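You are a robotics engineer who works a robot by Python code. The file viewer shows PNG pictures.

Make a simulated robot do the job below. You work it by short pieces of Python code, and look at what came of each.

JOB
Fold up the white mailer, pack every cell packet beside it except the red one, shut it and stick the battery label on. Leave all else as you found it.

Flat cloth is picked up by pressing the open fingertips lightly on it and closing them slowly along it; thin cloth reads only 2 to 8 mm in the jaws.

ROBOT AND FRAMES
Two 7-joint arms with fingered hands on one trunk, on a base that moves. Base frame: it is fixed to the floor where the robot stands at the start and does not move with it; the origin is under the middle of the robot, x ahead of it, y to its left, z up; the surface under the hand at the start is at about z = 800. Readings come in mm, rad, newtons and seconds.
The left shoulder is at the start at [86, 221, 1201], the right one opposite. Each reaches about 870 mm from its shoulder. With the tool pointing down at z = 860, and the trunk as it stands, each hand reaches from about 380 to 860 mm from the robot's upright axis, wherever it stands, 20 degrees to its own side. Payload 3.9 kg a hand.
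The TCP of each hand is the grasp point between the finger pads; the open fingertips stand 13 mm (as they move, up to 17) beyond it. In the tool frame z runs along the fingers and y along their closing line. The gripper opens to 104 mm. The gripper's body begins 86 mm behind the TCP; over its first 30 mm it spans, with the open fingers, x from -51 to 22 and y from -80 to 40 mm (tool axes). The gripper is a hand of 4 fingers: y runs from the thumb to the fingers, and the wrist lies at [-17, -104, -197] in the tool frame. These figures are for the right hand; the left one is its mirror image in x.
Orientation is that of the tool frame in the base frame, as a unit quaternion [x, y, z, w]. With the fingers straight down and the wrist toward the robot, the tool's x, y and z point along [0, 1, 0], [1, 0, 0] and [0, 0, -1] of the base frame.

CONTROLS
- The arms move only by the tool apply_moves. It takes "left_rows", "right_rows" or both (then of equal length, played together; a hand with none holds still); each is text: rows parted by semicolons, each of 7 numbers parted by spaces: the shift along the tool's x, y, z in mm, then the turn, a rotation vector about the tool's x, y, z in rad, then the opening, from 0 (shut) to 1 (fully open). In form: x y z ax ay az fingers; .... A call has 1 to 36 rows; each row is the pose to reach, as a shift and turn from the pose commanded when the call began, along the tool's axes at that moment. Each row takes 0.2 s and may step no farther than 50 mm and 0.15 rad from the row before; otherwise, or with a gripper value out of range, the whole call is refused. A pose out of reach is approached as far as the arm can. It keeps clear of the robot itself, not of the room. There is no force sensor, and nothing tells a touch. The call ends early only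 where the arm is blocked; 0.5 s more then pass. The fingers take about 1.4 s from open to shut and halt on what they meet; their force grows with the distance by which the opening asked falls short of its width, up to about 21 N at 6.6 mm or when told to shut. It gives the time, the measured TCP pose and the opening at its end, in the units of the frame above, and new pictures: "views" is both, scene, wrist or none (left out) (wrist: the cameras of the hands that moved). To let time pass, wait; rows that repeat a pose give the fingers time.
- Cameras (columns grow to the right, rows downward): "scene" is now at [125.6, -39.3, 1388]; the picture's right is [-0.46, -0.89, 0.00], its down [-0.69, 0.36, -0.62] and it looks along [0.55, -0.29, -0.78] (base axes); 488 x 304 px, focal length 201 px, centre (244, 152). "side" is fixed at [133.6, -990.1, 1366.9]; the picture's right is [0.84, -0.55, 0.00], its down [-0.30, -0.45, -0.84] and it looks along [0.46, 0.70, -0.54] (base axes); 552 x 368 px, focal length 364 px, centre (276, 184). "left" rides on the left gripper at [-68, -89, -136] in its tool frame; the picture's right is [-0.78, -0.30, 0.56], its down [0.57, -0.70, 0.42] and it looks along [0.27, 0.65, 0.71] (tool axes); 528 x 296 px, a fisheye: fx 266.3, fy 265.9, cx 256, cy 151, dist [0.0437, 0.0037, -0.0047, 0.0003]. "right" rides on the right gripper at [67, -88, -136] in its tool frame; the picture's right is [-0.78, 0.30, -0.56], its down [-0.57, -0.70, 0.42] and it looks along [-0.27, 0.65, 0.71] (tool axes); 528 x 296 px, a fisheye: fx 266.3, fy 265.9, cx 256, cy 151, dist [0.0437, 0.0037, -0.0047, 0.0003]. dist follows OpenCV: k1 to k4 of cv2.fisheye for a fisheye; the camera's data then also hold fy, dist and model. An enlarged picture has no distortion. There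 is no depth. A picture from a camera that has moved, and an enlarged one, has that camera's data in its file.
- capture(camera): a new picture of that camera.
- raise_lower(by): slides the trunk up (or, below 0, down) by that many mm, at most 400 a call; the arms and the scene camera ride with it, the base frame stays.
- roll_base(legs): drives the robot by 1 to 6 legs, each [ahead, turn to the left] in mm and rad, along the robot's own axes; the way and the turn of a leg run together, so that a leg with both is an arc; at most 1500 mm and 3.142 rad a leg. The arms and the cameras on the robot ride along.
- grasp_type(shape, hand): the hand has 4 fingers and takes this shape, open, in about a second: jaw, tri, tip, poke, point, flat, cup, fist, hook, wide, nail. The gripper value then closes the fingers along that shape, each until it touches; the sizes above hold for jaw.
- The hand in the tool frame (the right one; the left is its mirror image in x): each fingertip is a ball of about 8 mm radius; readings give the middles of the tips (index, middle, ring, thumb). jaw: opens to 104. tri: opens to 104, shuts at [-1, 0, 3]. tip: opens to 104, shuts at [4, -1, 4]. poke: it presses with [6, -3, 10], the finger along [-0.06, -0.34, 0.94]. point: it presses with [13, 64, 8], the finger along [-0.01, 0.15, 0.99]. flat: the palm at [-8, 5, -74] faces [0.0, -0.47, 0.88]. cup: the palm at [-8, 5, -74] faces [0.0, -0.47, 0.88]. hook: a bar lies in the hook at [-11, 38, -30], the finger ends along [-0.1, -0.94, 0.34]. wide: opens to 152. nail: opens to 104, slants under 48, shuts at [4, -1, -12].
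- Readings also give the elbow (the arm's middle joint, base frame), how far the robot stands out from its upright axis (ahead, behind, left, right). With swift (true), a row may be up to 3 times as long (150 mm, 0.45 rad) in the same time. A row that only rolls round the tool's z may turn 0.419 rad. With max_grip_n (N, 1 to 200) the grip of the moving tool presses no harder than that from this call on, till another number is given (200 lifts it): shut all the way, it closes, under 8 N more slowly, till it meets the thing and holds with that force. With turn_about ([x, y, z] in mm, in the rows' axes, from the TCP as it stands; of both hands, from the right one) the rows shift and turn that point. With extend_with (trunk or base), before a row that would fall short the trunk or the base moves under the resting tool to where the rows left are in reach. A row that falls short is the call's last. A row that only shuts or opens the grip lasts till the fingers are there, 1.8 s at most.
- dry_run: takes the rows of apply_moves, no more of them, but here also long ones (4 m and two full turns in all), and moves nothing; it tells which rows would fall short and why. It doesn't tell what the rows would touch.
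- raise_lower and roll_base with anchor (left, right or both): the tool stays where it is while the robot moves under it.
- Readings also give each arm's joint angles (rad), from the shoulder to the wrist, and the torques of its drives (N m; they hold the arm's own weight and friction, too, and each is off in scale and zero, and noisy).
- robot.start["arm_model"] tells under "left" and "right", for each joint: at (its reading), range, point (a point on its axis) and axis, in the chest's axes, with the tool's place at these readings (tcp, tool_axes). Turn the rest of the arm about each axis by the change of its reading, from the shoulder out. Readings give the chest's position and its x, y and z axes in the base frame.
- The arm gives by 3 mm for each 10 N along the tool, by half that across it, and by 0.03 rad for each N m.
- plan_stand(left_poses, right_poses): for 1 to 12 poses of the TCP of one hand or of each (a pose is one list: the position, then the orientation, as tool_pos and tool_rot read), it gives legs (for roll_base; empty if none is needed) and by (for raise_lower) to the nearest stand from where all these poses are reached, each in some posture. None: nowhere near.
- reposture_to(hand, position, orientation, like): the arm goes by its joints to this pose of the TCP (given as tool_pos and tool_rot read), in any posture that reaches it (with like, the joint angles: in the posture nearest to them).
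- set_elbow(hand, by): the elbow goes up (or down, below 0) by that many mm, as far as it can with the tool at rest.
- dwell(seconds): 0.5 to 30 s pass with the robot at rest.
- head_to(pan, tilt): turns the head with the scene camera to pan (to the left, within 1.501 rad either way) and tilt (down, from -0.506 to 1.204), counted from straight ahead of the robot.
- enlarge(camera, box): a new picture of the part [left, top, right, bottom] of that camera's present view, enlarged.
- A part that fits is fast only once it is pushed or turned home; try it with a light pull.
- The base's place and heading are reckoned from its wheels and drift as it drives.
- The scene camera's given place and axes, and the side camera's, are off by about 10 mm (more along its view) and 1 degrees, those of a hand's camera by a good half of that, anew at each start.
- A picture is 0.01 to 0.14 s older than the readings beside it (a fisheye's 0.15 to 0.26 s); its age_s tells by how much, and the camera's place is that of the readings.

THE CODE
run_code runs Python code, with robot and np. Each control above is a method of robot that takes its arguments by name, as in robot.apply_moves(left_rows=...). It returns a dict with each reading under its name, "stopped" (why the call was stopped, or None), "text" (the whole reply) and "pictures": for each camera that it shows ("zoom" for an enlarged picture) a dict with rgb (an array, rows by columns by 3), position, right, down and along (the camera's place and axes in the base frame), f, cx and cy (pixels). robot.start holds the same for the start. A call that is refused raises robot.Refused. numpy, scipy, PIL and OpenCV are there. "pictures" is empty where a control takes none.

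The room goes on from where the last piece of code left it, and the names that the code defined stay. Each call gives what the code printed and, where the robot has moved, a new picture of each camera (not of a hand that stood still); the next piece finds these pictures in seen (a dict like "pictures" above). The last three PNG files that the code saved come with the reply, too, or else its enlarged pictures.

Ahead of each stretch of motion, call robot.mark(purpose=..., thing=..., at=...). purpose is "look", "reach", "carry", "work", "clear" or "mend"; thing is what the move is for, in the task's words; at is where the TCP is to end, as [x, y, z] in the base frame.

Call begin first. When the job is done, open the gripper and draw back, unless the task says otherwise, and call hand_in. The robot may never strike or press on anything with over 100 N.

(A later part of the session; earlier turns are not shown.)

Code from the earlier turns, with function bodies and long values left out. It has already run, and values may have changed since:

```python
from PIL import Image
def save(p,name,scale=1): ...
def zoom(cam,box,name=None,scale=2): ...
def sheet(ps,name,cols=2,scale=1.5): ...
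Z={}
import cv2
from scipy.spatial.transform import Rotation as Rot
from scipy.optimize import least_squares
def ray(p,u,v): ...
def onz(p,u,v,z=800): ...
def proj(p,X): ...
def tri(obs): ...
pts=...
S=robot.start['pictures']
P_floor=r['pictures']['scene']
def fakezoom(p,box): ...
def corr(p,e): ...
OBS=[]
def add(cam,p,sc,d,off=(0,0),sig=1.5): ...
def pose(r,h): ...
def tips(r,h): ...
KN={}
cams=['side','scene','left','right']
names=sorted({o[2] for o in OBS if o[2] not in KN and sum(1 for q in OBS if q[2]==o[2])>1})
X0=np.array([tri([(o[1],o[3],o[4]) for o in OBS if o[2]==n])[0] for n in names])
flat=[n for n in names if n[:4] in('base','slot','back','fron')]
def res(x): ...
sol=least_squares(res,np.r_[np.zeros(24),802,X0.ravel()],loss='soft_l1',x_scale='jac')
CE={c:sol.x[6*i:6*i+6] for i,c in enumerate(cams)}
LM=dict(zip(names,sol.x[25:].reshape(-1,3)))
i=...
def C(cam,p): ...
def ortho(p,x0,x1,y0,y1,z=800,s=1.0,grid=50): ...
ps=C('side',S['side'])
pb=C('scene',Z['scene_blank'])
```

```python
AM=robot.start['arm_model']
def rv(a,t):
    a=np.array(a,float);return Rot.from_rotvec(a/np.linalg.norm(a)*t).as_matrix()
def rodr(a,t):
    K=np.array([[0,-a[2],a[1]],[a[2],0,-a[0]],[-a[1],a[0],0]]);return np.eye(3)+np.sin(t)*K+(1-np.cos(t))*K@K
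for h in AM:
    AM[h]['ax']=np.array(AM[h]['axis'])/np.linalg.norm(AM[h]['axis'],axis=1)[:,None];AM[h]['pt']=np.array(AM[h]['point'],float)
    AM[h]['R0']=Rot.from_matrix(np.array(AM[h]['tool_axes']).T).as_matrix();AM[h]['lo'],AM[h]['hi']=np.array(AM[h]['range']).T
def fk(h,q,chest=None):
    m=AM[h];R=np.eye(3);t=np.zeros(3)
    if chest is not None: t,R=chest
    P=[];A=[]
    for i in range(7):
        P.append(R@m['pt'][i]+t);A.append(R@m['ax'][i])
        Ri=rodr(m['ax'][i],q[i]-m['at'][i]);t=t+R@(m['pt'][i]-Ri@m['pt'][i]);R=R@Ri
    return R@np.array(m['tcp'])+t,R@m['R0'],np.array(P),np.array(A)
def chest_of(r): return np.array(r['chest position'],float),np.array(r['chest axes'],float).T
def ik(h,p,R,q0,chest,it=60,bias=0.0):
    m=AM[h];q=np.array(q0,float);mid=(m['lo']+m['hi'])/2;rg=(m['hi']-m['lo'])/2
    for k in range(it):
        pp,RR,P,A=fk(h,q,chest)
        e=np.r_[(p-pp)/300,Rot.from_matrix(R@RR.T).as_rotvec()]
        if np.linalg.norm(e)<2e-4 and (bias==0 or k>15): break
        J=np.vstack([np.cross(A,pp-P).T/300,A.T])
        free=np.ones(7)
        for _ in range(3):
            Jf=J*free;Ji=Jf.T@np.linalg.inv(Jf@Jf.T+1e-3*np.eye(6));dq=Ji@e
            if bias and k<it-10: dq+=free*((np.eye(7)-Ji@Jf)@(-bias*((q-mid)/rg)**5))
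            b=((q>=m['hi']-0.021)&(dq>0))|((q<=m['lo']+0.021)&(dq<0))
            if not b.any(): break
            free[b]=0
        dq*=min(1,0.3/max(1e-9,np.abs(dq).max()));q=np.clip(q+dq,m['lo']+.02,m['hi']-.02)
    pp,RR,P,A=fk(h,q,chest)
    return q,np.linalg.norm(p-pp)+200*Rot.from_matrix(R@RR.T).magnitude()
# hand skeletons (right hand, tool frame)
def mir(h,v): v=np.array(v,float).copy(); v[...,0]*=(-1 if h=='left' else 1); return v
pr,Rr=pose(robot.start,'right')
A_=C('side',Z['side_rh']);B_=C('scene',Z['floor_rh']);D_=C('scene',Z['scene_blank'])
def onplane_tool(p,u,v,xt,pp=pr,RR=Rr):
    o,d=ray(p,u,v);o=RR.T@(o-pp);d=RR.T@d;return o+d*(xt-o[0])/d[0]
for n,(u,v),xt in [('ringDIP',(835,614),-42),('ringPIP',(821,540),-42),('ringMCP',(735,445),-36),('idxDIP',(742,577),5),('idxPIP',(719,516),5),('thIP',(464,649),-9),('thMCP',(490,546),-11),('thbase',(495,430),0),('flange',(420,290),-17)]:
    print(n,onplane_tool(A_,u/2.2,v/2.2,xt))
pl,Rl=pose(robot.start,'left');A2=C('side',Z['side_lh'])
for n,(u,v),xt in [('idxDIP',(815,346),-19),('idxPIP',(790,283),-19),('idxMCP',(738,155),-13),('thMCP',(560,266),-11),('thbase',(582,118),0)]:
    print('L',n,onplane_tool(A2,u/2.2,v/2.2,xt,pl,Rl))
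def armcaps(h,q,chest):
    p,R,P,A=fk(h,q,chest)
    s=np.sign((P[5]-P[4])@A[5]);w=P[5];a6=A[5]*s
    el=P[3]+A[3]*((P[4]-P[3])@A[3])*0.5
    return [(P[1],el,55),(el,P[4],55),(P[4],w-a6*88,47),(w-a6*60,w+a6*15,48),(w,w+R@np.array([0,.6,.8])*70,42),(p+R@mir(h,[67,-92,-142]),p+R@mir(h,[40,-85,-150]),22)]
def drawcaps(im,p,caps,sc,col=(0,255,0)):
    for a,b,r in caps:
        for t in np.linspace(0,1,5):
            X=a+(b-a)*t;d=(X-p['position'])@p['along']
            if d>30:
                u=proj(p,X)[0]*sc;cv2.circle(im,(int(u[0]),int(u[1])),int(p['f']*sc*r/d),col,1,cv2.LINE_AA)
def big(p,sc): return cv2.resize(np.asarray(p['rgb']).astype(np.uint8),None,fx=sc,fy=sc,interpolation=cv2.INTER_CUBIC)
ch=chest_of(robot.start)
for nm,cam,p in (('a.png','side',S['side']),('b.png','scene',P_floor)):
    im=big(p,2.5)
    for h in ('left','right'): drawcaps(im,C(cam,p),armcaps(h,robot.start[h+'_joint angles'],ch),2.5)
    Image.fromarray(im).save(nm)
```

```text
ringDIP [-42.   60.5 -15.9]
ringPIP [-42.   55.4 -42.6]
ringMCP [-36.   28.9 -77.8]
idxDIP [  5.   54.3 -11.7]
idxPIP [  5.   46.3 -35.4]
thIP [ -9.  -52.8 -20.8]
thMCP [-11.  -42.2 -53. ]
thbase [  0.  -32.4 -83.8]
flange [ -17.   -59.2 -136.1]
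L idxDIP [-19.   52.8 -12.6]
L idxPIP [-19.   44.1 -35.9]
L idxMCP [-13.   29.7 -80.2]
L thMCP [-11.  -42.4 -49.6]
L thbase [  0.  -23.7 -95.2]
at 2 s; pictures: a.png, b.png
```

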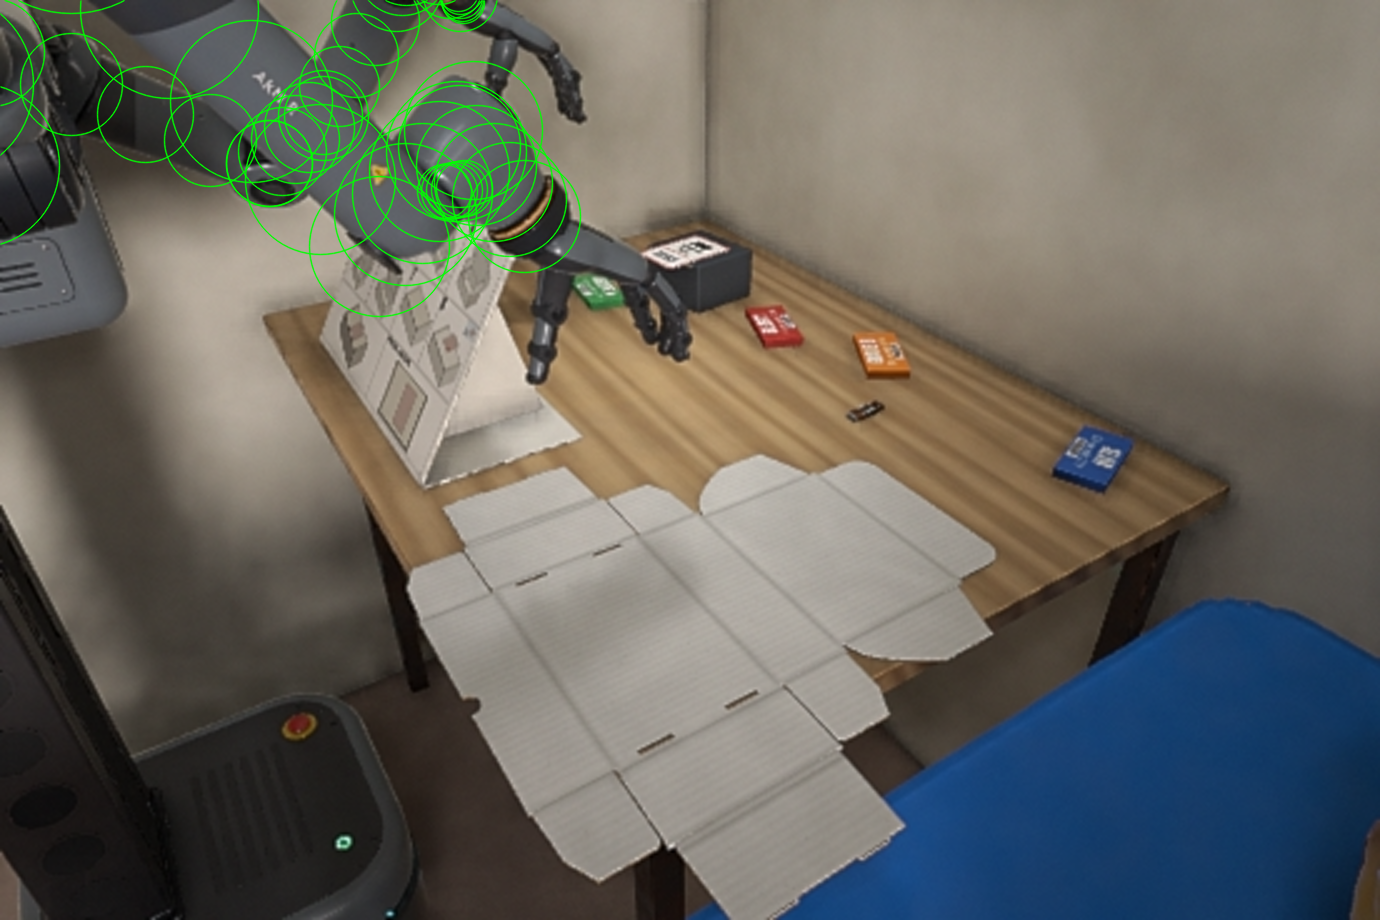

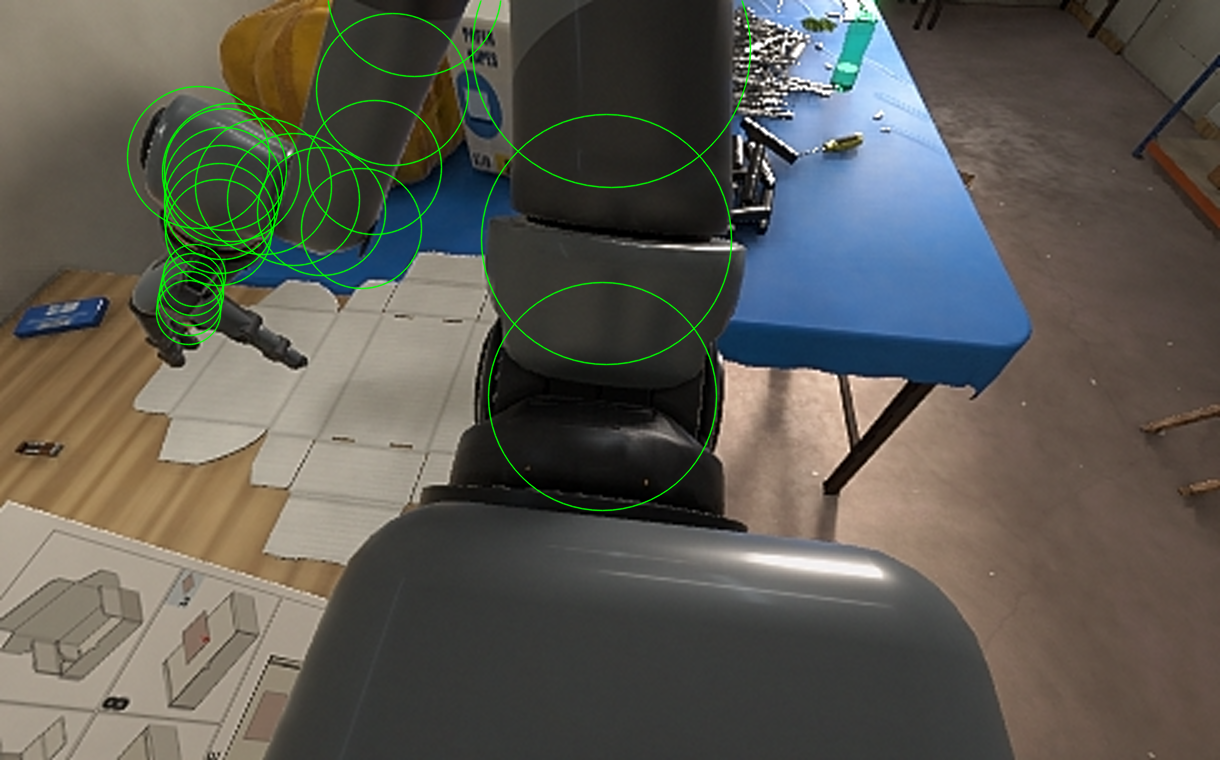

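```python
from scipy.spatial.transform import Slerp
def poly(*p): return np.array(p,float)
def my(P): return (P*[1,-1])[::-1]
PAN={'base':(None,None,None,poly((-75.3,-118.3),(75.3,-118.3),(75.3,118.3),(-75.3,118.3))),
'front':('base',(-75.3,0),(-1,0),poly((-145.5,-114.5),(-75.3,-114.5),(-75.3,114.5),(-145.5,114.5))),
'back':('base',(75.3,0),(1,0),poly((75.3,-114.5),(146.5,-114.5),(146.5,114.5),(75.3,114.5))),
'lid':('back',(146.5,0),(1,0),poly((146.5,-105),(294,-105),(294,105),(146.5,105))),
'tuck':('lid',(294,0),(1,0),poly((294,-103),(341,-103),(354,-97),(359,-85),(359,85),(354,97),(341,103),(294,103)))}
for sd,sg in (('L',1),('R',-1)):
    f=(lambda P:P) if sg>0 else my
    PAN['earF'+sd]=('front',(0,114.5*sg),(0,sg),f(poly((-143,114.5),(-77.7,114.5),(-77.7,186.5),(-127,186.5),(-140,164))))
    PAN['earB'+sd]=('back',(0,114.5*sg),(0,sg),f(poly((77.7,114.5),(143,114.5),(140,164),(127,186.5),(77.7,186.5))))
    PAN['dust'+sd]=('lid',(0,103.5*sg),(0,sg),f(poly((148,103.5),(287,103.5),(266,167.5),(213,167.5),(188,154),(163,135),(152,118))))
    PAN['out'+sd]=('base',(0,118.3*sg),(0,sg),f(poly((-77,118.3),(77,118.3),(77,189.5),(-77,189.5))))
    PAN['br'+sd]=('out'+sd,(0,189.5*sg),(0,sg),f(poly((-73,189.5),(73,189.5),(73,195.5),(-73,195.5))))
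    PAN['in'+sd]=('br'+sd,(0,195.5*sg),(0,sg),f(poly((-73,195.5),(73,195.5),(70,265.5),(-70,265.5))))
def Rz(d): return rodr(np.array([0,0,1.]),np.radians(d))
def Ry(d): return rodr(np.array([0,1.,0]),np.radians(d))
def Rx(d): return rodr(np.array([1.,0,0]),np.radians(d))
def frames(B):
    F={'base':(np.array([B['x'],B['y'],B.get('z',801.5)]),Rz(B['yaw'])@Ry(B.get('pitch',0))@Rx(B.get('roll',0)))}
    for n,(par,hp,d,P) in PAN.items():
        if par is None: continue
        t,R=F[par];hp3=np.array([*hp,0.]);Ri=rodr(np.cross([*d,0.],[0,0,1.]),np.radians(B.get(n,0)))
        F[n]=(t+R@(hp3-Ri@hp3),R@Ri)
    return F
def bp(B,n,u,v,w=0):
    t,R=frames(B)[n];return t+R@np.array([u,v,w],float)
def polydist(X,t,R,P):
    L=(X-t)@R;q=L[:,:2];a=P;b=np.roll(P,-1,0);e=b-a
    s=np.clip(((q[:,None]-a)*e).sum(2)/(e*e).sum(1),0,1);d=np.linalg.norm(q[:,None]-a-s[...,None]*e,axis=2).min(1)
    cr=e[:,0]*(q[:,None,1]-a[:,1])-e[:,1]*(q[:,None,0]-a[:,0]);ins=(cr>=0).all(1)|(cr<=0).all(1)
    return np.hypot(np.where(ins,0,d),L[:,2])-1.4
def boxdist(X,lo,hi):
    q=np.maximum(np.array(lo)-X,X-np.array(hi));return np.linalg.norm(np.maximum(q,0),axis=1)+np.minimum(q.max(1),0)
ENV={'table':([267,-636,772],[1060,400,800]),'leg':([295,-612,0],[355,-550,775]),'blue':([-600,-2300,620],[950,-685,752]),'wipes':([150,-1400,740],[950,-1040,1120]),'wall':([1065,-2000,0],[1300,600,2000]),'wallL':([-2000,405,0],[1300,600,2000]),'disp':([795,25,800],[915,165,876])}
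cn=np.array([480.4-327.4,0,261.]);cl=np.linalg.norm(cn);cn/=cl
CARD=(np.array([327.4,0,801.]),np.stack([cn,[0,1,0],np.cross(cn,[0,1,0])],1),poly((0,-176),(cl,-176),(cl,255),(0,255)))
OFF=np.zeros(3) # (odometry frame) - (start frame)
def seg(a,b,r,n=None):
    a=np.array(a,float);b=np.array(b,float);n=n or max(2,int(np.linalg.norm(b-a)/(r*0.8))+1)
    return [(*(a+(b-a)*t),r) for t in np.linspace(0,1,n)]
def chain(pts_,rs):
    o=[]
    for a,b,r in zip(pts_[:-1],pts_[1:],rs): o+=seg(a,b,r)
    return o
PALM=seg([5,22,-86],[-5,-45,-120],17)+seg([-14,22,-86],[-17,-45,-120],17)+seg([-33,22,-84],[-30,-45,-120],16)+seg([-17,-55,-132],[-17,-65,-145],38,2)+seg([67,-90,-140],[30,-80,-150],21)
def finger(x,tip,bend=0):
    m=np.array([x,30,-80.]);t=np.array(tip,float);d=t-m;L=np.linalg.norm(d);n=np.array([0,d[2],-d[1]])/L
    h=np.sqrt(max(0,(90**2-L**2)))*0.42
    return chain([m,m+d*.52+n*h,m+d*.82+n*h*.6,t],[10,9.5,8.3])
def thumb(tip):
    m=np.array([0,-24,-95.]);t=np.array(tip,float);d=t-m;L=np.linalg.norm(d);n=-np.array([0,d[2],-d[1]])/L
    h=np.sqrt(max(0,(103**2-L**2)))*0.42
    return chain([m,m+d*.46+n*h,m+d*.78+n*h*.7,t],[15,11,9])
def jawmodel(g):
    y=8+51.5*g
    return {'index':finger(12,[7+5*g,y,4]),'mid':finger(-11,[-11,y,4]),'ring':finger(-35,[-30-5*g,y,0]),'thumb':thumb([0,-y-.5,2]),'palm':PALM}
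def curled(x): return chain([[x,30,-80],[x,14,-36],[x,-10,-42],[x,-10,-60]],[10,10,9])
HM={'point':{'index':finger(12,[13,64,8]),'mid':curled(-11),'ring':curled(-35),'thumb':chain([[0,-24,-95],[5,-40,-50],[0,-25,-22],[-5,-5,-20]],[15,11,9]),'palm':PALM}}
def handsph(h,shape,g,p,R):
    M=jawmodel(g) if shape=='jaw' else HM[shape]
    return {k:(mir(h,np.array(v)[:,:3])@R.T+p,np.array(v)[:,3]) for k,v in M.items()}
def armsph(h,q,chest):
    p,R,P,A=fk(h,q,chest);s=np.sign((P[5]-P[4])@A[5]);w=P[5];a6=A[5]*s;el=P[3]+A[3]*((P[4]-P[3])@A[3])*0.5
    o={'upper':seg(P[1],el,55),'fore':seg(el,P[4],55)+seg(P[4],w-a6*74,45),'wrist':seg(w-a6*50,w+a6*10,47)+seg(w,w+R@np.array([0,.6,.8])*50,42)}
    return {k:(np.array(v)[:,:3],np.array(v)[:,3]) for k,v in o.items()}
def clear(sph,B=None,other=None):
    out={};F=frames(B) if B else {}
    for k,(X,r) in sph.items():
        Y=X-OFF
        for n,(lo,hi) in ENV.items(): out[k,n]=(boxdist(Y,lo,hi)-r).min()
        out[k,'card']=(np.minimum(polydist(Y,*CARD),boxdist(Y,[327,-176,800],[517,255,803]))-r).min()
        for n in F: out[k,n]=(polydist(X,*F[n],PAN[n][3])-r).min()
        for n,(X2,r2) in (other or {}).items(): out[k,'o_'+n]=(np.linalg.norm(X[:,None]-X2,axis=2)-r[:,None]-r2).min()
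    return out
def worst(c,lim=12,n=6): return ' '.join('%s/%s:%.0f'%(*k,v) for k,v in sorted(c.items(),key=lambda a:a[1])[:n] if v<lim)
R0=np.array([[0,1,0],[1,0,0],[0,0,-1.]])
def ori(yaw=0,pitch=0,roll=0):
    # roll about the finger (tool z, ccw seen from above), pitch = fingers swung ahead, yaw about the vertical
    return Rz(yaw)@Ry(-pitch)@Rz(roll)@R0
TIP=np.array([13,64,8.])
def tcp_for(h,tip,R,loc=TIP): return np.array(tip,float)-R@mir(h,loc)
B0=dict(x=401,y=-486,yaw=-0.4);B1=dict(x=321,y=-544,yaw=-0.4)
def sols(h,p,R,chest,n=14,seed=0):
    rng=np.random.default_rng(seed);m=AM[h];out=[]
    for i in range(n):
        q,e=ik(h,p,R,rng.uniform(m['lo']*.8+m['hi']*.2,m['hi']*.8+m['lo']*.2),chest,it=70,bias=0.15)
        if e<1:
            mg=np.minimum(q-m['lo'],m['hi']-q).min()
            if all(np.abs(q-o[1]).max()>.5 for o in out): out.append((mg,q))
    return sorted(out,key=lambda a:-a[0])
keys=[('right','back0',[452,-650,791],ori(90,85,180)),('right','back120',[378,-645,860],ori(90,70,-90)),('right','front0',[198,-610,791],ori(35,50,0)),('right','front120',[268,-610,858],ori(30,20,0)),
('right','side0',[300,-795,790],ori(60,65,-90)),('right','pinch',[310,-597,820],ori(90,0,0)),('left','H1',[421,-526,811],ori()),('left','H1b',[341,-584,811],ori()),('left','H2',[316,-524,811],ori(-65)),('left','pinch',[310,-490,820],ori(-90))]
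np.set_printoptions(precision=2)
for X0_ in (-120,-200):
    chest=(np.array([X0_,-450,1193.]),np.eye(3));print('X0',X0_)
    for h,n,t,R in keys:
        s=sols(h,tcp_for(h,t,R),R,chest,n=10)
        print(' ',h,n,[(round(a,2),q.round(1).tolist(),fk(h,q,chest)[2][3].round().tolist()) for a,q in s[:2]])
```

```text
X0 -120
  right back0 [(np.float64(0.74), [1.1, 1.2, -1.8, 1.3, -0.2, 0.9, -2.1], [143.0, -900.0, 1173.0]), (np.float64(0.53), [0.4, 0.7, -0.3, 1.1, -1.5, 1.5, -1.7], [81.0, -854.0, 1004.0])]
  right back120 [(np.float64(0.71), [-0.3, 1.1, -0.5, 1.8, -0.3, 0.5, 2.3], [-94.0, -922.0, 1050.0]), (np.float64(0.48), [0.8, 1.5, -1.6, 1.8, -2.4, -0.7, -1.4], [54.0, -948.0, 1192.0])]
  right front0 [(np.float64(0.43), [-0.1, 1.3, -1.4, 2.1, 1.1, 1.1, -0.6], [-60.0, -948.0, 1101.0]), (np.float64(0.28), [-0.9, 0.1, 0.0, 1.7, -1.0, 1.0, 0.8], [-262.0, -670.0, 985.0])]
  right front120 [(np.float64(0.21), [-0.8, 0.4, 0.1, 2.3, -1.9, 0.7, 2.2], [-257.0, -763.0, 1001.0]), (np.float64(0.12), [-0.8, 1.4, 0.1, 2.4, -2.6, 0.2, -2.7], [-138.0, -950.0, 1163.0])]
  right side0 [(np.float64(0.78), [-0.1, 1.6, -1.1, 1.7, -1.9, -0.8, -1.9], [-47.0, -962.0, 1167.0]), (np.float64(0.58), [0.6, 1.6, -2.0, 1.7, -1.7, -1.0, -1.9], [17.0, -957.0, 1182.0])]
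  right pinch [(np.float64(0.83), [0.4, 1.2, -0.7, 1.7, -1.3, 1.1, 1.8], [49.0, -931.0, 1099.0]), (np.float64(0.55), [1.3, 1.4, -2.0, 1.8, -0.5, 0.6, 1.4], [113.0, -920.0, 1234.0])]
  left H1 [(np.float64(0.56), [1.4, 0.5, -1.8, 2.0, 0.5, -1.3, 2.1], [251.0, -177.0, 1160.0]), (np.float64(0.47), [1.4, 0.5, -1.6, 1.7, -2.4, 1.3, -1.4], [256.0, -192.0, 1176.0])]
  left H1b [(np.float64(0.56), [1.6, 0.2, -1.7, 1.7, -2.3, 1.4, -1.1], [258.0, -274.0, 1195.0]), (np.float64(0.52), [1.5, 0.3, -1.9, 2.0, 0.6, -1.4, 2.3], [257.0, -251.0, 1170.0])]
  left H2 [(np.float64(0.46), [1.7, 0.8, -2.0, 1.9, -2.0, 0.2, -2.5], [235.0, -122.0, 1261.0]), (np.float64(0.41), [-0.0, 0.0, -0.6, 2.1, 0.3, -1.5, -0.5], [-37.0, -240.0, 903.0])]
  left pinch [(np.float64(0.76), [0.8, 0.9, -1.1, 1.7, -1.5, 0.9, 2.2], [151.0, -41.0, 1079.0]), (np.float64(0.45), [0.7, 0.9, -1.0, 2.1, 1.3, -1.0, -0.5], [132.0, -38.0, 1057.0])]
X0 -200
  right back0 [(np.float64(0.6), [0.8, 0.8, -0.9, 0.6, -1.0, 1.4, -1.9], [92.0, -828.0, 1068.0]), (np.float64(0.41), [0.7, 0.5, -0.1, 0.6, -1.8, 1.6, -1.9], [87.0, -791.0, 1029.0])]
  right back120 [(np.float64(0.7), [0.7, 1.4, -1.5, 1.8, 0.9, 0.6, 1.5], [-19.0, -941.0, 1153.0]), (np.float64(0.67), [0.0, 1.1, -0.7, 1.6, -0.2, 0.5, 2.3], [-99.0, -919.0, 1041.0])]
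  right front0 [(np.float64(0.49), [0.1, 1.3, -1.4, 2.0, 1.2, 0.9, -0.5], [-111.0, -944.0, 1089.0]), (np.float64(0.49), [-0.7, 0.2, -0.0, 1.6, -0.9, 0.9, 0.9], [-296.0, -706.0, 952.0])]
  right front120 [(np.float64(0.36), [-0.5, 0.4, 0.1, 2.2, -2.1, 0.8, 2.4], [-254.0, -783.0, 952.0]), (np.float64(0.31), [-0.1, 1.6, -0.8, 2.2, -0.9, -0.3, 2.0], [-119.0, -962.0, 1170.0])]
  right side0 [(np.float64(0.89), [0.1, 1.5, -1.1, 1.6, -2.0, -0.7, -1.8], [-103.0, -958.0, 1144.0]), (np.float64(0.75), [0.6, 1.5, -1.8, 1.6, -1.7, -0.9, -1.8], [-45.0, -952.0, 1169.0])]
  right pinch [(np.float64(0.86), [0.6, 1.1, -0.9, 1.4, -1.2, 1.2, 1.7], [30.0, -897.0, 1088.0]), (np.float64(0.58), [1.3, 1.2, -2.0, 1.5, -0.4, 0.8, 1.3], [80.0, -888.0, 1217.0])]
  left H1 [(np.float64(0.74), [1.4, 0.5, -1.8, 1.7, 0.6, -1.1, 1.9], [174.0, -189.0, 1165.0]), (np.float64(0.52), [1.4, 0.5, -1.6, 1.4, -2.3, 1.1, -1.6], [175.0, -197.0, 1167.0])]
  left H1b [(np.float64(0.7), [1.5, 0.3, -1.9, 1.8, 0.7, -1.3, 2.1], [178.0, -240.0, 1171.0]), (np.float64(0.54), [1.5, 0.3, -1.6, 1.5, -2.3, 1.2, -1.4], [179.0, -252.0, 1180.0])]
  left H2 [(np.float64(0.57), [0.8, 0.8, -1.2, 1.9, 0.9, -0.8, 0.2], [84.0, -65.0, 1065.0]), (np.float64(0.45), [0.2, 0.0, -0.5, 1.8, 0.5, -1.4, -0.5], [-38.0, -231.0, 916.0])]
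  left pinch [(np.float64(0.95), [0.9, 0.8, -1.1, 1.4, -1.3, 0.9, 2.0], [106.0, -78.0, 1085.0]), (np.float64(0.76), [0.9, 0.8, -1.1, 1.8, 1.5, -1.0, -0.7], [100.0, -70.0, 1084.0])]
at 2 s; pictures: none, as the robot has not moved
```

```python
pf=C('scene',P_floor);p0=C('scene',S['scene'])
for uv in [(475,172),(512,178),(400,186),(740,230),(770,225),(860,135)]: print(uv,onz(pf,uv[0]/2.5,uv[1]/2.5,745))
for uv in [(420,129),(400,110),(466,118),(440,165),(416,155)]: print('s0',uv,onz(p0,*uv,745))
print('blue edge',onz(pf,740/2.5,320/2.5,745),onz(C('side',S['side']),380,300,745))
save(S['scene'],'a.png',2.5)
```

```text
(475, 172) [  474.95 -1094.56   745.  ]
(512, 178) [  386.53 -1081.33   745.  ]
(400, 186) [  623.85 -1022.43   745.  ]
(740, 230) [-113.39 -956.6   745.  ]
(770, 225) [-174.88 -980.04  745.  ]
(860, 135) [ -418.54 -1361.19   745.  ]
s0 (420, 129) [  333.75 -1071.94   745.  ]
s0 (400, 110) [  464.72 -1110.8    745.  ]
s0 (466, 118) [  277.51 -1339.43   745.  ]
s0 (440, 165) [ 170.3  -950.86  745.  ]
s0 (416, 155) [ 246.44 -913.84  745.  ]
blue edge [-104.82 -708.01  745.  ] [ 584.78 -696.03  745.  ]
at 2 s; pictures: a.png
```

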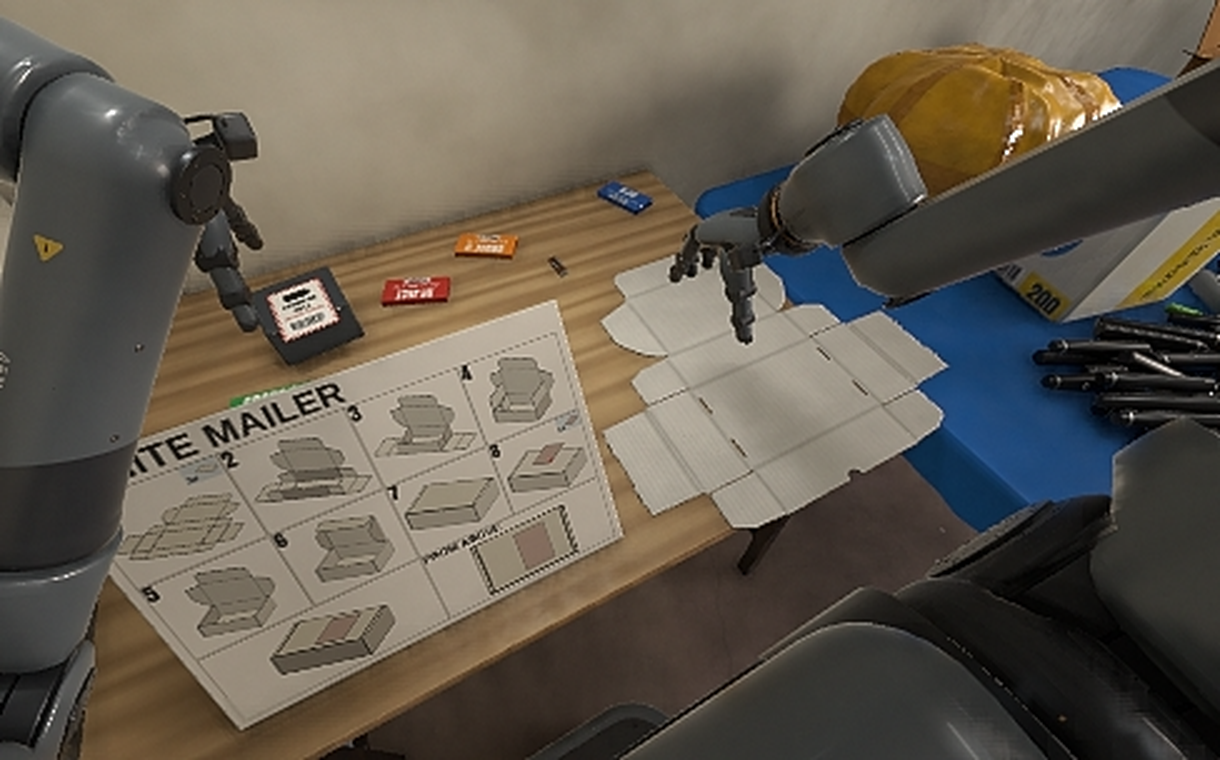

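```python
ENV['blue']=([-600,-2300,620],[950,-690,750]);ENV['wipes']=([290,-1400,740],[500,-1055,1130]);ENV['bag']=([490,-1400,740],[950,-985,1080]);ENV['pens']=([-250,-1400,740],[290,-890,800])
robot.mark(purpose="reach",thing="white mailer",at=[276,-806,1003])
robot.head_to(pan=-0.15,tilt=1.0)
r=robot.roll_base(legs=[[-480,0],[0,-0.98],[541,0],[0,0.98]])
print(r['text']);last=r
```

```text
clock: 14.3
left_tool_pos: [427.6, -358.9, 1096.6]
left_tool_rot: [0.712, 0.702, 0.0, -0.001]
left_gripper_width: 103.4
left_shape: jaw
left_fingertips: [[-12.0, 58.8, 3.8], [11.2, 59.5, 3.8], [34.6, 60.5, 0.6], [-0.6, -60.2, 1.2]]
left_joint angles: [0.878, 0.33, -0.431, 1.885, 0.356, -1.941, 0.757]
left_joint torques: [16.17, 0.58, 4.95, 5.52, -0.85, 0.6, 0.22]
left_elbow: [156.0, -166.9, 1042.4]
right_tool_pos: [274.3, -792.2, 1003.2]
right_tool_rot: [0.712, 0.702, 0.0, 0.0]
right_gripper_width: 103.7
right_shape: jaw
right_fingertips: [[12.2, 59.5, 3.1], [-11.5, 59.4, 3.6], [-35.3, 59.7, 0.5], [0.2, -59.4, 0.5]]
right_joint angles: [0.072, 2.555, -0.632, 2.421, 0.613, -0.103, 1.716]
right_joint torques: [5.11, 7.66, 4.25, -4.19, 0.0, -0.05, 0.08]
right_elbow: [-96.3, -823.3, 1427.5]
trunk travel left (down, up): [-646.0, 294.0]
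robot x, y, heading: [-171.7, -428.4, -0.013]
stands out: [679.0, 241.0, 334.0, 473.0]
chest position: [-174.4, -427.1, 1193.9]
chest axes: [[0.9999, -0.0142, -0.0002], [0.0142, 0.9999, -0.0002], [0.0002, 0.0002, 1.0]]
head pan, tilt: [-0.152, 1.002]
at 14 s; pictures: scene, right, left, side
```

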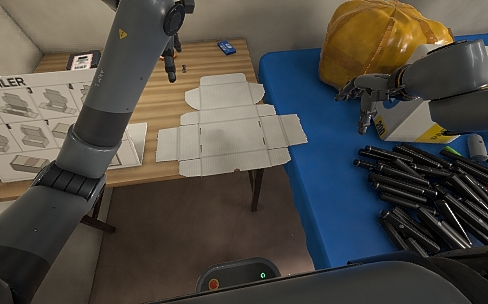

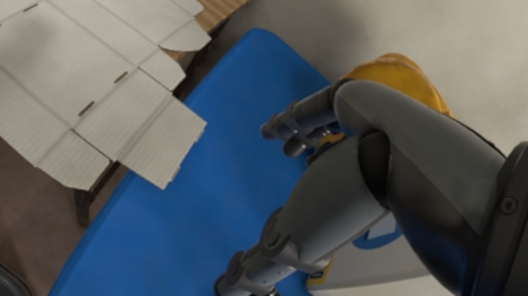

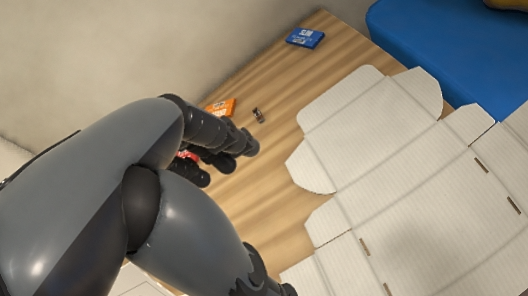

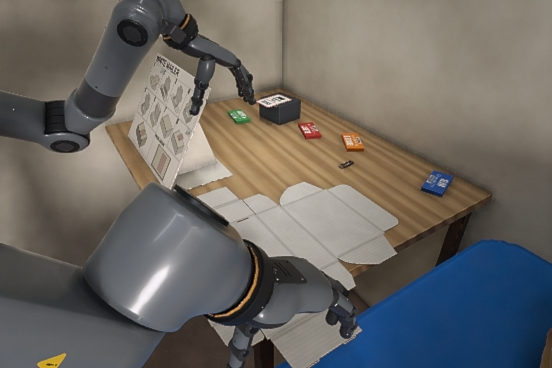

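```python
Z['s1']=zoom('scene',[145,30,325,185],'a.png',3.5)
Z['l1']=zoom('left',[265,15,528,296],'b.png',2.5)
Z['r1']=zoom('right',[0,0,260,220],'c.png',2.5)
R_s1=last
```

```text
at 14 s; pictures: a.png, b.png, c.png
```

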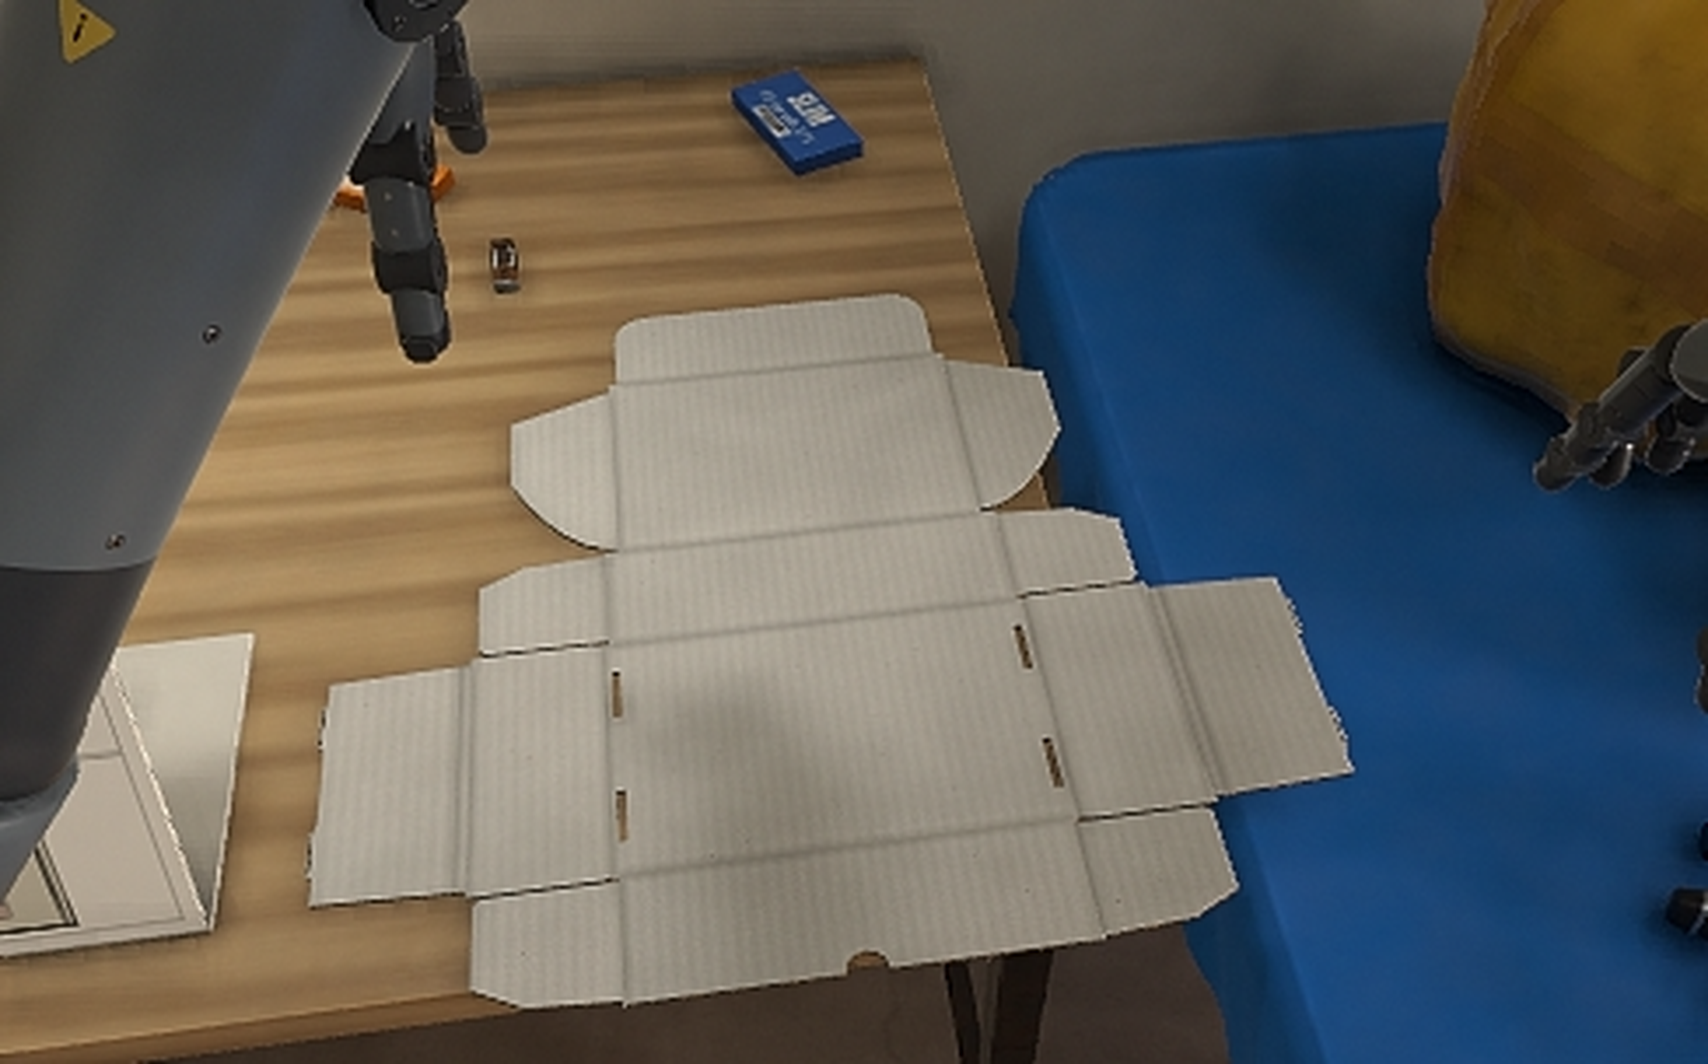

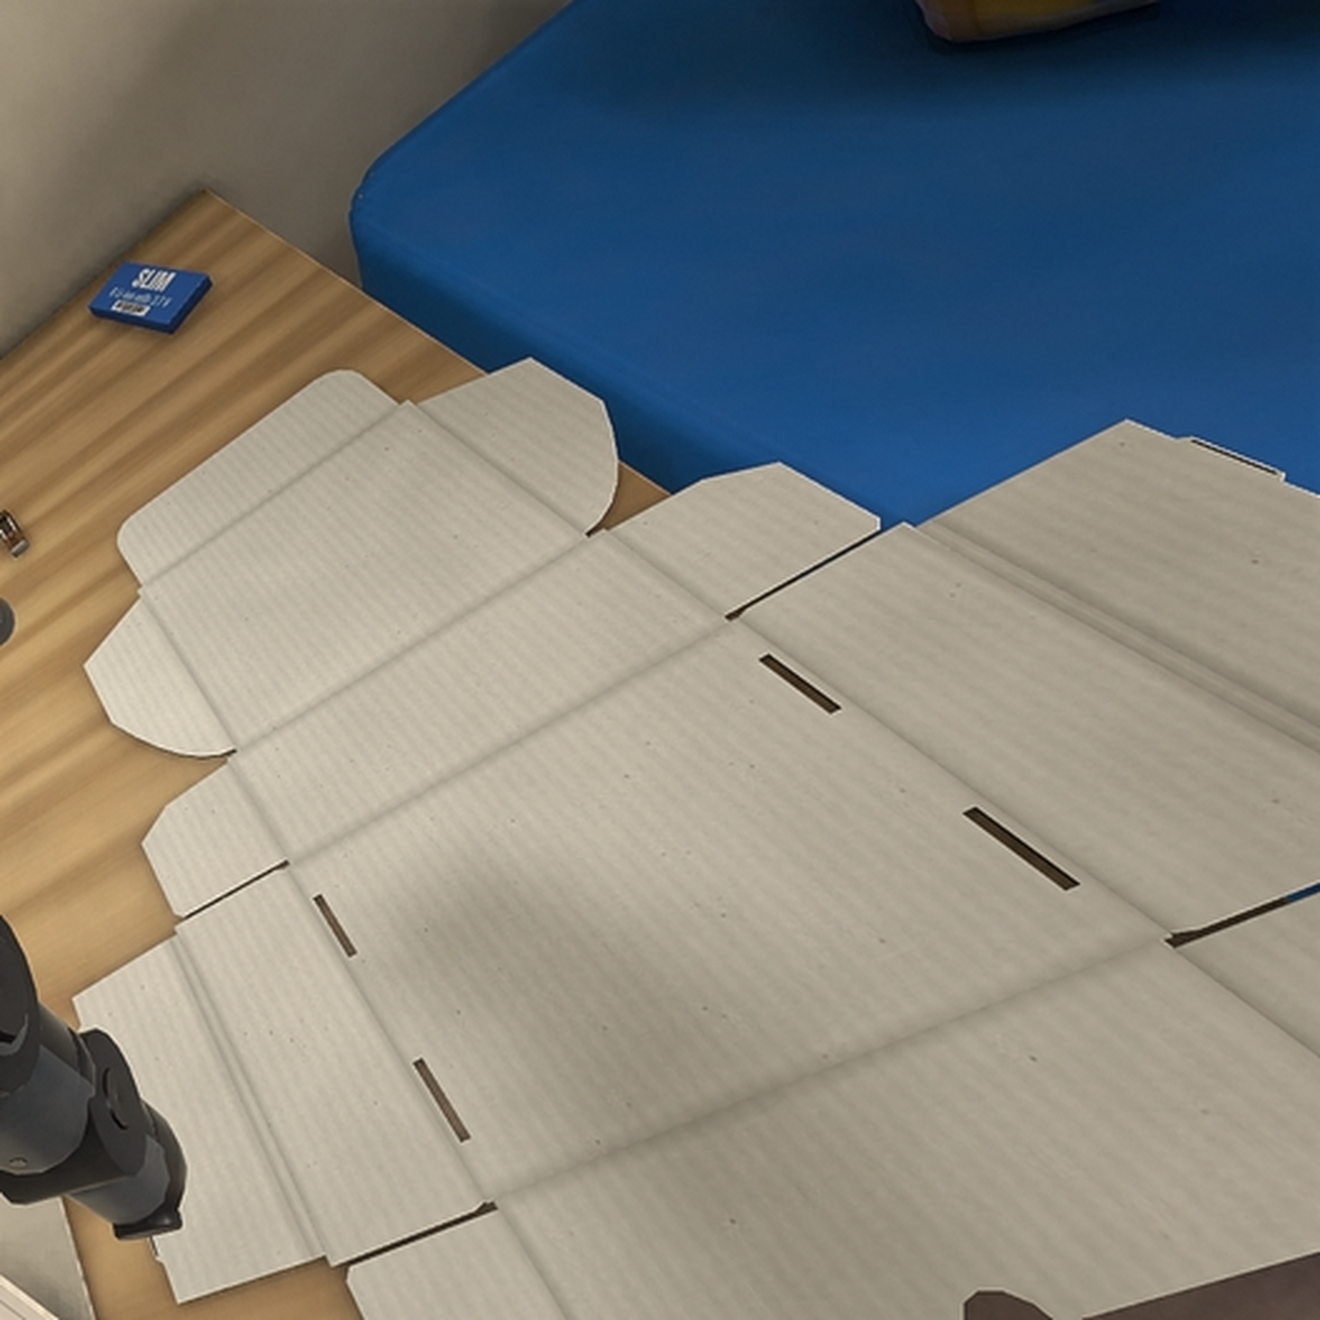

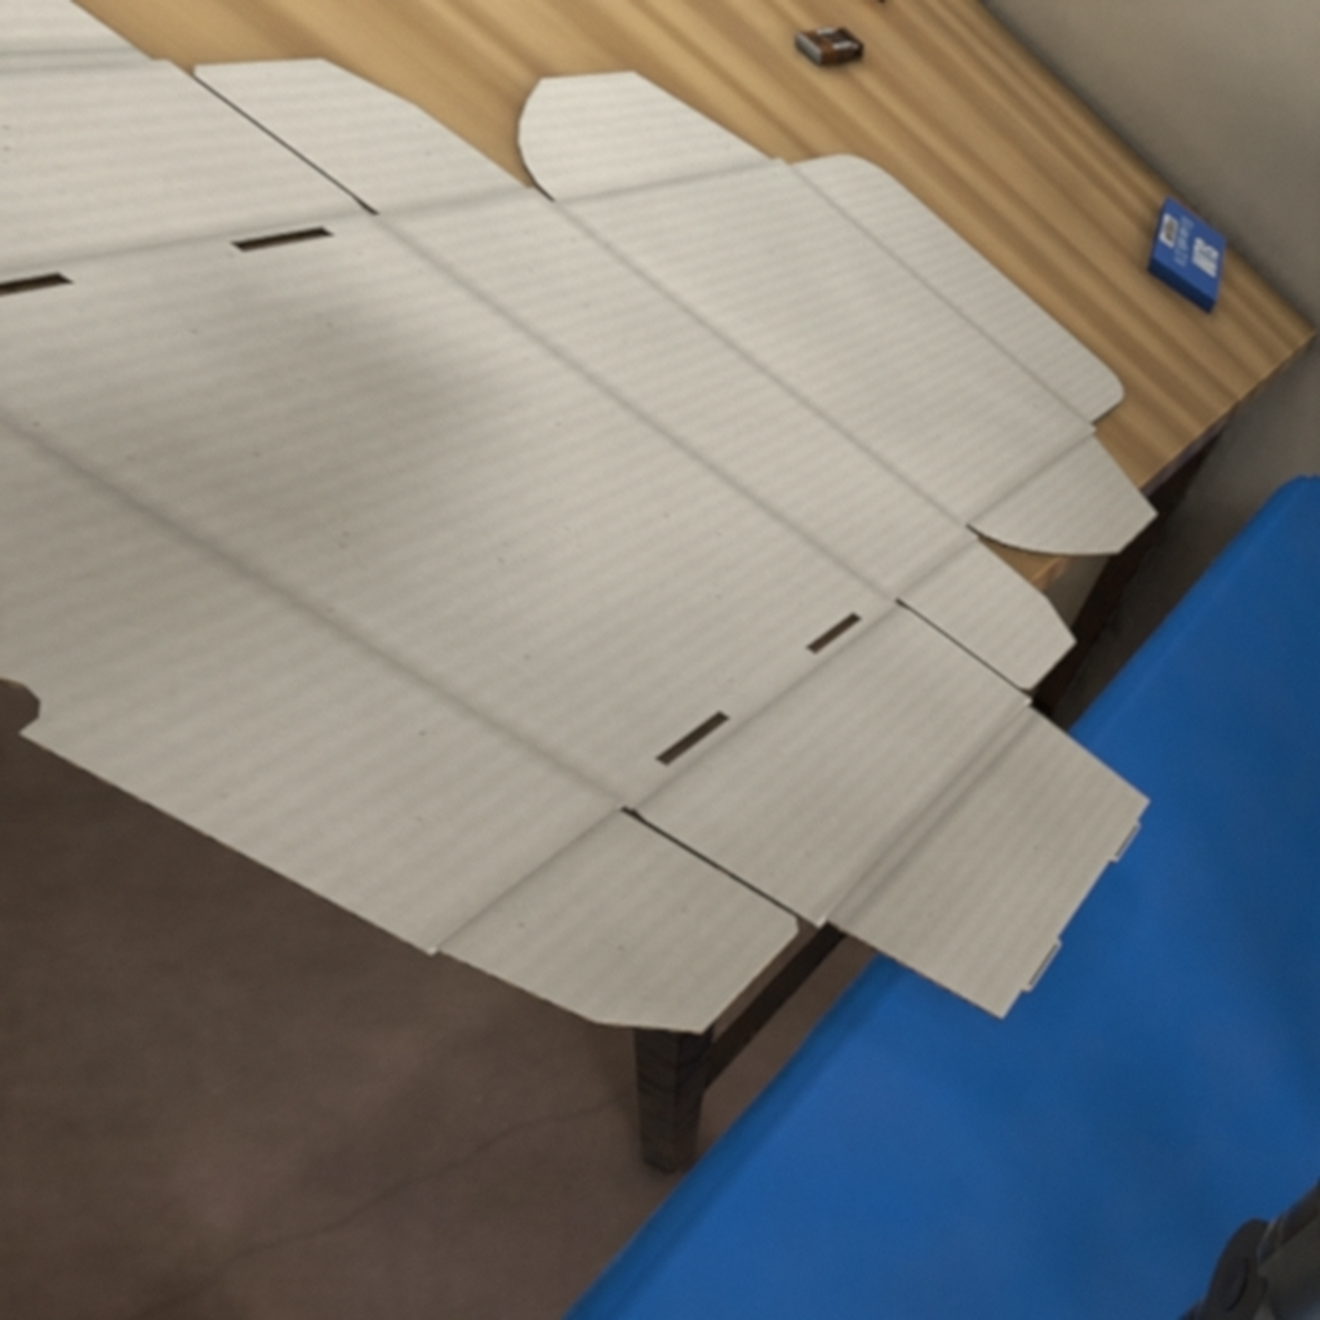

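```python
n0=len(OBS)
add('scene',Z['s1'],3.5,{'baseFL':(619,880),'baseBL':(609,642),'baseBR':(1017,596),'baseFR':(1077,820),'innerL_F':(310,906),'innerL_B':(329,686),'innerR_B':(1276,577),'innerR_F':(1353,771),'dustL':(511,425),'dustR':(1043,371),'lidL':(609,385),'lidR':(942,353),'earBL':(479,590),'earBR':(1119,518),'earFR':(1238,887),'frontTL':(624,1006),'frontTR':(1106,938),
'slotLF0':(623,841),'slotLF1':(621,791),'slotLB0':(617,717),'slotLB1':(616,672),'slotRF0':(1059,786),'slotRF1':(1047,738),'slotRB0':(1028,668),'slotRB1':(1017,625),'cardB':(253,633),'cardF':(212,932),'blFL':(732,88),'blFR':(796,70),'blNR':(862,139),'blNL':(797,161),'tipL3':(423,335),'tipR0':(1553,472),'tipR1':(1606,468),'tipR2':(1663,455)})
add('left',Z['l1'],2.5,{'baseFL':(495,1207),'baseBL':(288,862),'baseBR':(727,618),'baseFR':(1169,942),'innerL_F':(178,1303),'innerL_B':(72,999),'innerR_B':(1126,419),'dustL':(84,664),'dustR':(530,358),'lidL':(137,592),'lidR':(408,401),'earBL':(142,843),'earBR':(779,462),
'slotLF0':(464,1140),'slotLF1':(418,1060),'slotLB0':(352,954),'slotLB1':(318,896),'slotRF0':(1074,887),'slotRF1':(969,810),'slotRB0':(836,711),'slotRB1':(763,656),'blFL':(90,305),'blFR':(125,262),'blNR':(208,275),'blNL':(171,322)})
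add('right',Z['r1'],2.5,{'baseBL':(376,213),'baseBR':(897,601),'baseFR':(624,808),'innerR_B':(1150,801),'innerR_F':(1003,1018),'dustL':(633,71),'dustR':(1158,513),'lidL':(779,158),'lidR':(1096,429),'earBL':(322,58),'earBR':(1076,640),'earFR':(702,1033),'frontTR':(433,954),'slotLF1':(66,277),'slotLB0':(237,246),'slotLB1':(327,231),'slotRF0':(661,762),'slotRF1':(725,715),'slotRB0':(811,651),'slotRB1':(857,616)})
STAND=[0]*n0+[1]*(len(OBS)-n0)
RB=[robot.start,R_s1]
def drift(d,piv):
    R=rodr(np.array([0,0,1.]),d[2]);pv=np.array([piv[0],piv[1],0.]);return R,pv+np.array([d[0],d[1],0])-R@pv
def toW(p,T):
    R,t=T;q=dict(p);q['position']=R@p['position']+t
    for k in('right','down','along'): q[k]=R@p[k]
    return q
def BA():
    global CE,LM,DR
    ns=len(RB)
    names=sorted({o[2] for o in OBS if not o[2].startswith('tip') and sum(1 for q in OBS if q[2]==o[2])>1})
    X0=np.array([LM[n] if n in LM else tri([(o[1],o[3],o[4]) for o in OBS if o[2]==n])[0] for n in names])
    flat=[i for i,n in enumerate(names) if n[:4] in('base','slot','back','fron')]
    groups={}
    for o,s in zip(OBS,STAND):
        if o[2] in names or o[2].startswith('tip'): groups.setdefault((id(o[1]),s),[]).append(o)
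    k0=25+3*(ns-1)
    def res(x):
        E={c:x[6*i:6*i+6] for i,c in enumerate(cams)};P=x[k0:].reshape(-1,3);out=[]
        for (_,s),g in groups.items():
            T=drift(x[22+3*s:25+3*s],RB[s]['robot x, y, heading']) if s else (np.eye(3),np.zeros(3))
            c=g[0][0];p=corr(g[0][1],E[c])
            if c!='side': p=toW(p,T)
            X=np.array([T[0]@tips(RB[s],'left' if o[2][3]=='L' else 'right')[int(o[2][4])]+T[1] if o[2].startswith('tip') else P[names.index(o[2])] for o in g])
            out.append(((proj(p,X)-np.array([o[3:5] for o in g]))/np.array([[o[5]] for o in g])).ravel())
        for c in cams:
            k=1 if c in('side','scene') else .6
            out+=[E[c][:3]/(np.array([7,7,12])*k),E[c][3:]/(0.012*k)]
        out.append((P[flat,2]-x[24])/0.4)
        return np.concatenate(out)
    sol=least_squares(res,np.r_[np.concatenate([CE[c] for c in cams]),802.7,np.zeros(3*(ns-1)),X0.ravel()],loss='soft_l1',x_scale='jac')
    CE={c:sol.x[6*i:6*i+6] for i,c in enumerate(cams)};LM=dict(zip(names,sol.x[k0:].reshape(-1,3)));DR=sol.x[25:k0].reshape(-1,3)
    for c in cams: print(c,CE[c][:3],np.degrees(CE[c][3:]))
    print('ztop',sol.x[24],'rms',np.sqrt(np.mean(sol.fun**2)),'drift',DR*[1,1,57.3])
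    i=0
    for (_,s),g in groups.items():
        for o in g:
            e=sol.fun[i:i+2];i+=2
            if np.abs(e).max()>2.5 or (o[2].startswith('tip') and s): print(s,o[0],o[2],e)
BA()
for n in LM: 
    if n[:4] in('base','slot','card','inne') or n[:2] in('bl','or','gr','la'): print(n,LM[n])
TW=drift(DR[-1],RB[-1]['robot x, y, heading'])
```

```text
side [-2.2   2.9  -3.74] [-0.83  0.18  0.08]
scene [  9.6  -11.36  -4.32] [0.22 0.28 0.3 ]
left [-6.95 -7.71 13.31] [ 0.82  0.15 -0.29]
right [-0.02  1.16  0.78] [-0.04 -0.43 -0.1 ]
ztop 802.8019979755161 rms 0.7026656806383826 drift [[-6.5  -8.12  0.67]]
0 side lidL [-3.05 -0.83]
0 scene tipR3 [-2.61 -0.45]
1 scene tipL3 [ 0.62 -0.59]
1 scene tipR0 [ 1.1  -0.16]
1 scene tipR1 [ 1.61 -0.49]
1 scene tipR2 [ 1.94 -0.42]
baseBL [ 478.92 -370.83  802.66]
baseBR [ 476.75 -603.27  802.43]
baseFL [ 323.37 -369.18  802.71]
baseFR [ 321.87 -601.98  802.73]
blFL [1013.99 -488.97  811.37]
blFR [1031.97 -540.48  812.44]
blNL [ 910.5  -526.72  809.97]
blNR [ 928.49 -577.31  811.86]
cardB [ 517.65 -176.29  802.59]
cardF [ 326.47 -174.22  801.22]
cardTR [ 477.29 -175.75 1064.46]
grNR [692.51 127.89 812.8 ]
innerL_B [ 471.76 -221.    802.35]
innerL_F [ 332.19 -220.4   803.34]
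innerR_B [ 467.76 -752.31  802.6 ]
innerR_F [ 328.75 -751.18  802.53]
labFL [890.28 142.01 873.9 ]
labFR [898.25  65.33 874.64]
labNL [775.02 126.87 873.86]
labNR [784.48  51.74 874.34]
orFL [1002.24 -186.14  810.65]
orFR [ 939.36 -279.88  812.07]
orNL [ 952.03 -157.67  811.25]
orNR [ 893.19 -249.95  810.09]
slotLB0 [ 425.69 -374.37  802.98]
slotLB1 [ 456.54 -374.67  802.76]
slotLF0 [ 345.44 -373.56  803.16]
slotLF1 [ 376.59 -373.93  802.79]
slotRB0 [ 423.7  -598.37  802.84]
slotRB1 [ 454.8  -598.39  802.76]
slotRF0 [ 343.5  -597.58  803.24]
slotRF1 [ 374.78 -597.86  802.8 ]
at 14 s; pictures: none, as the robot has not moved
```

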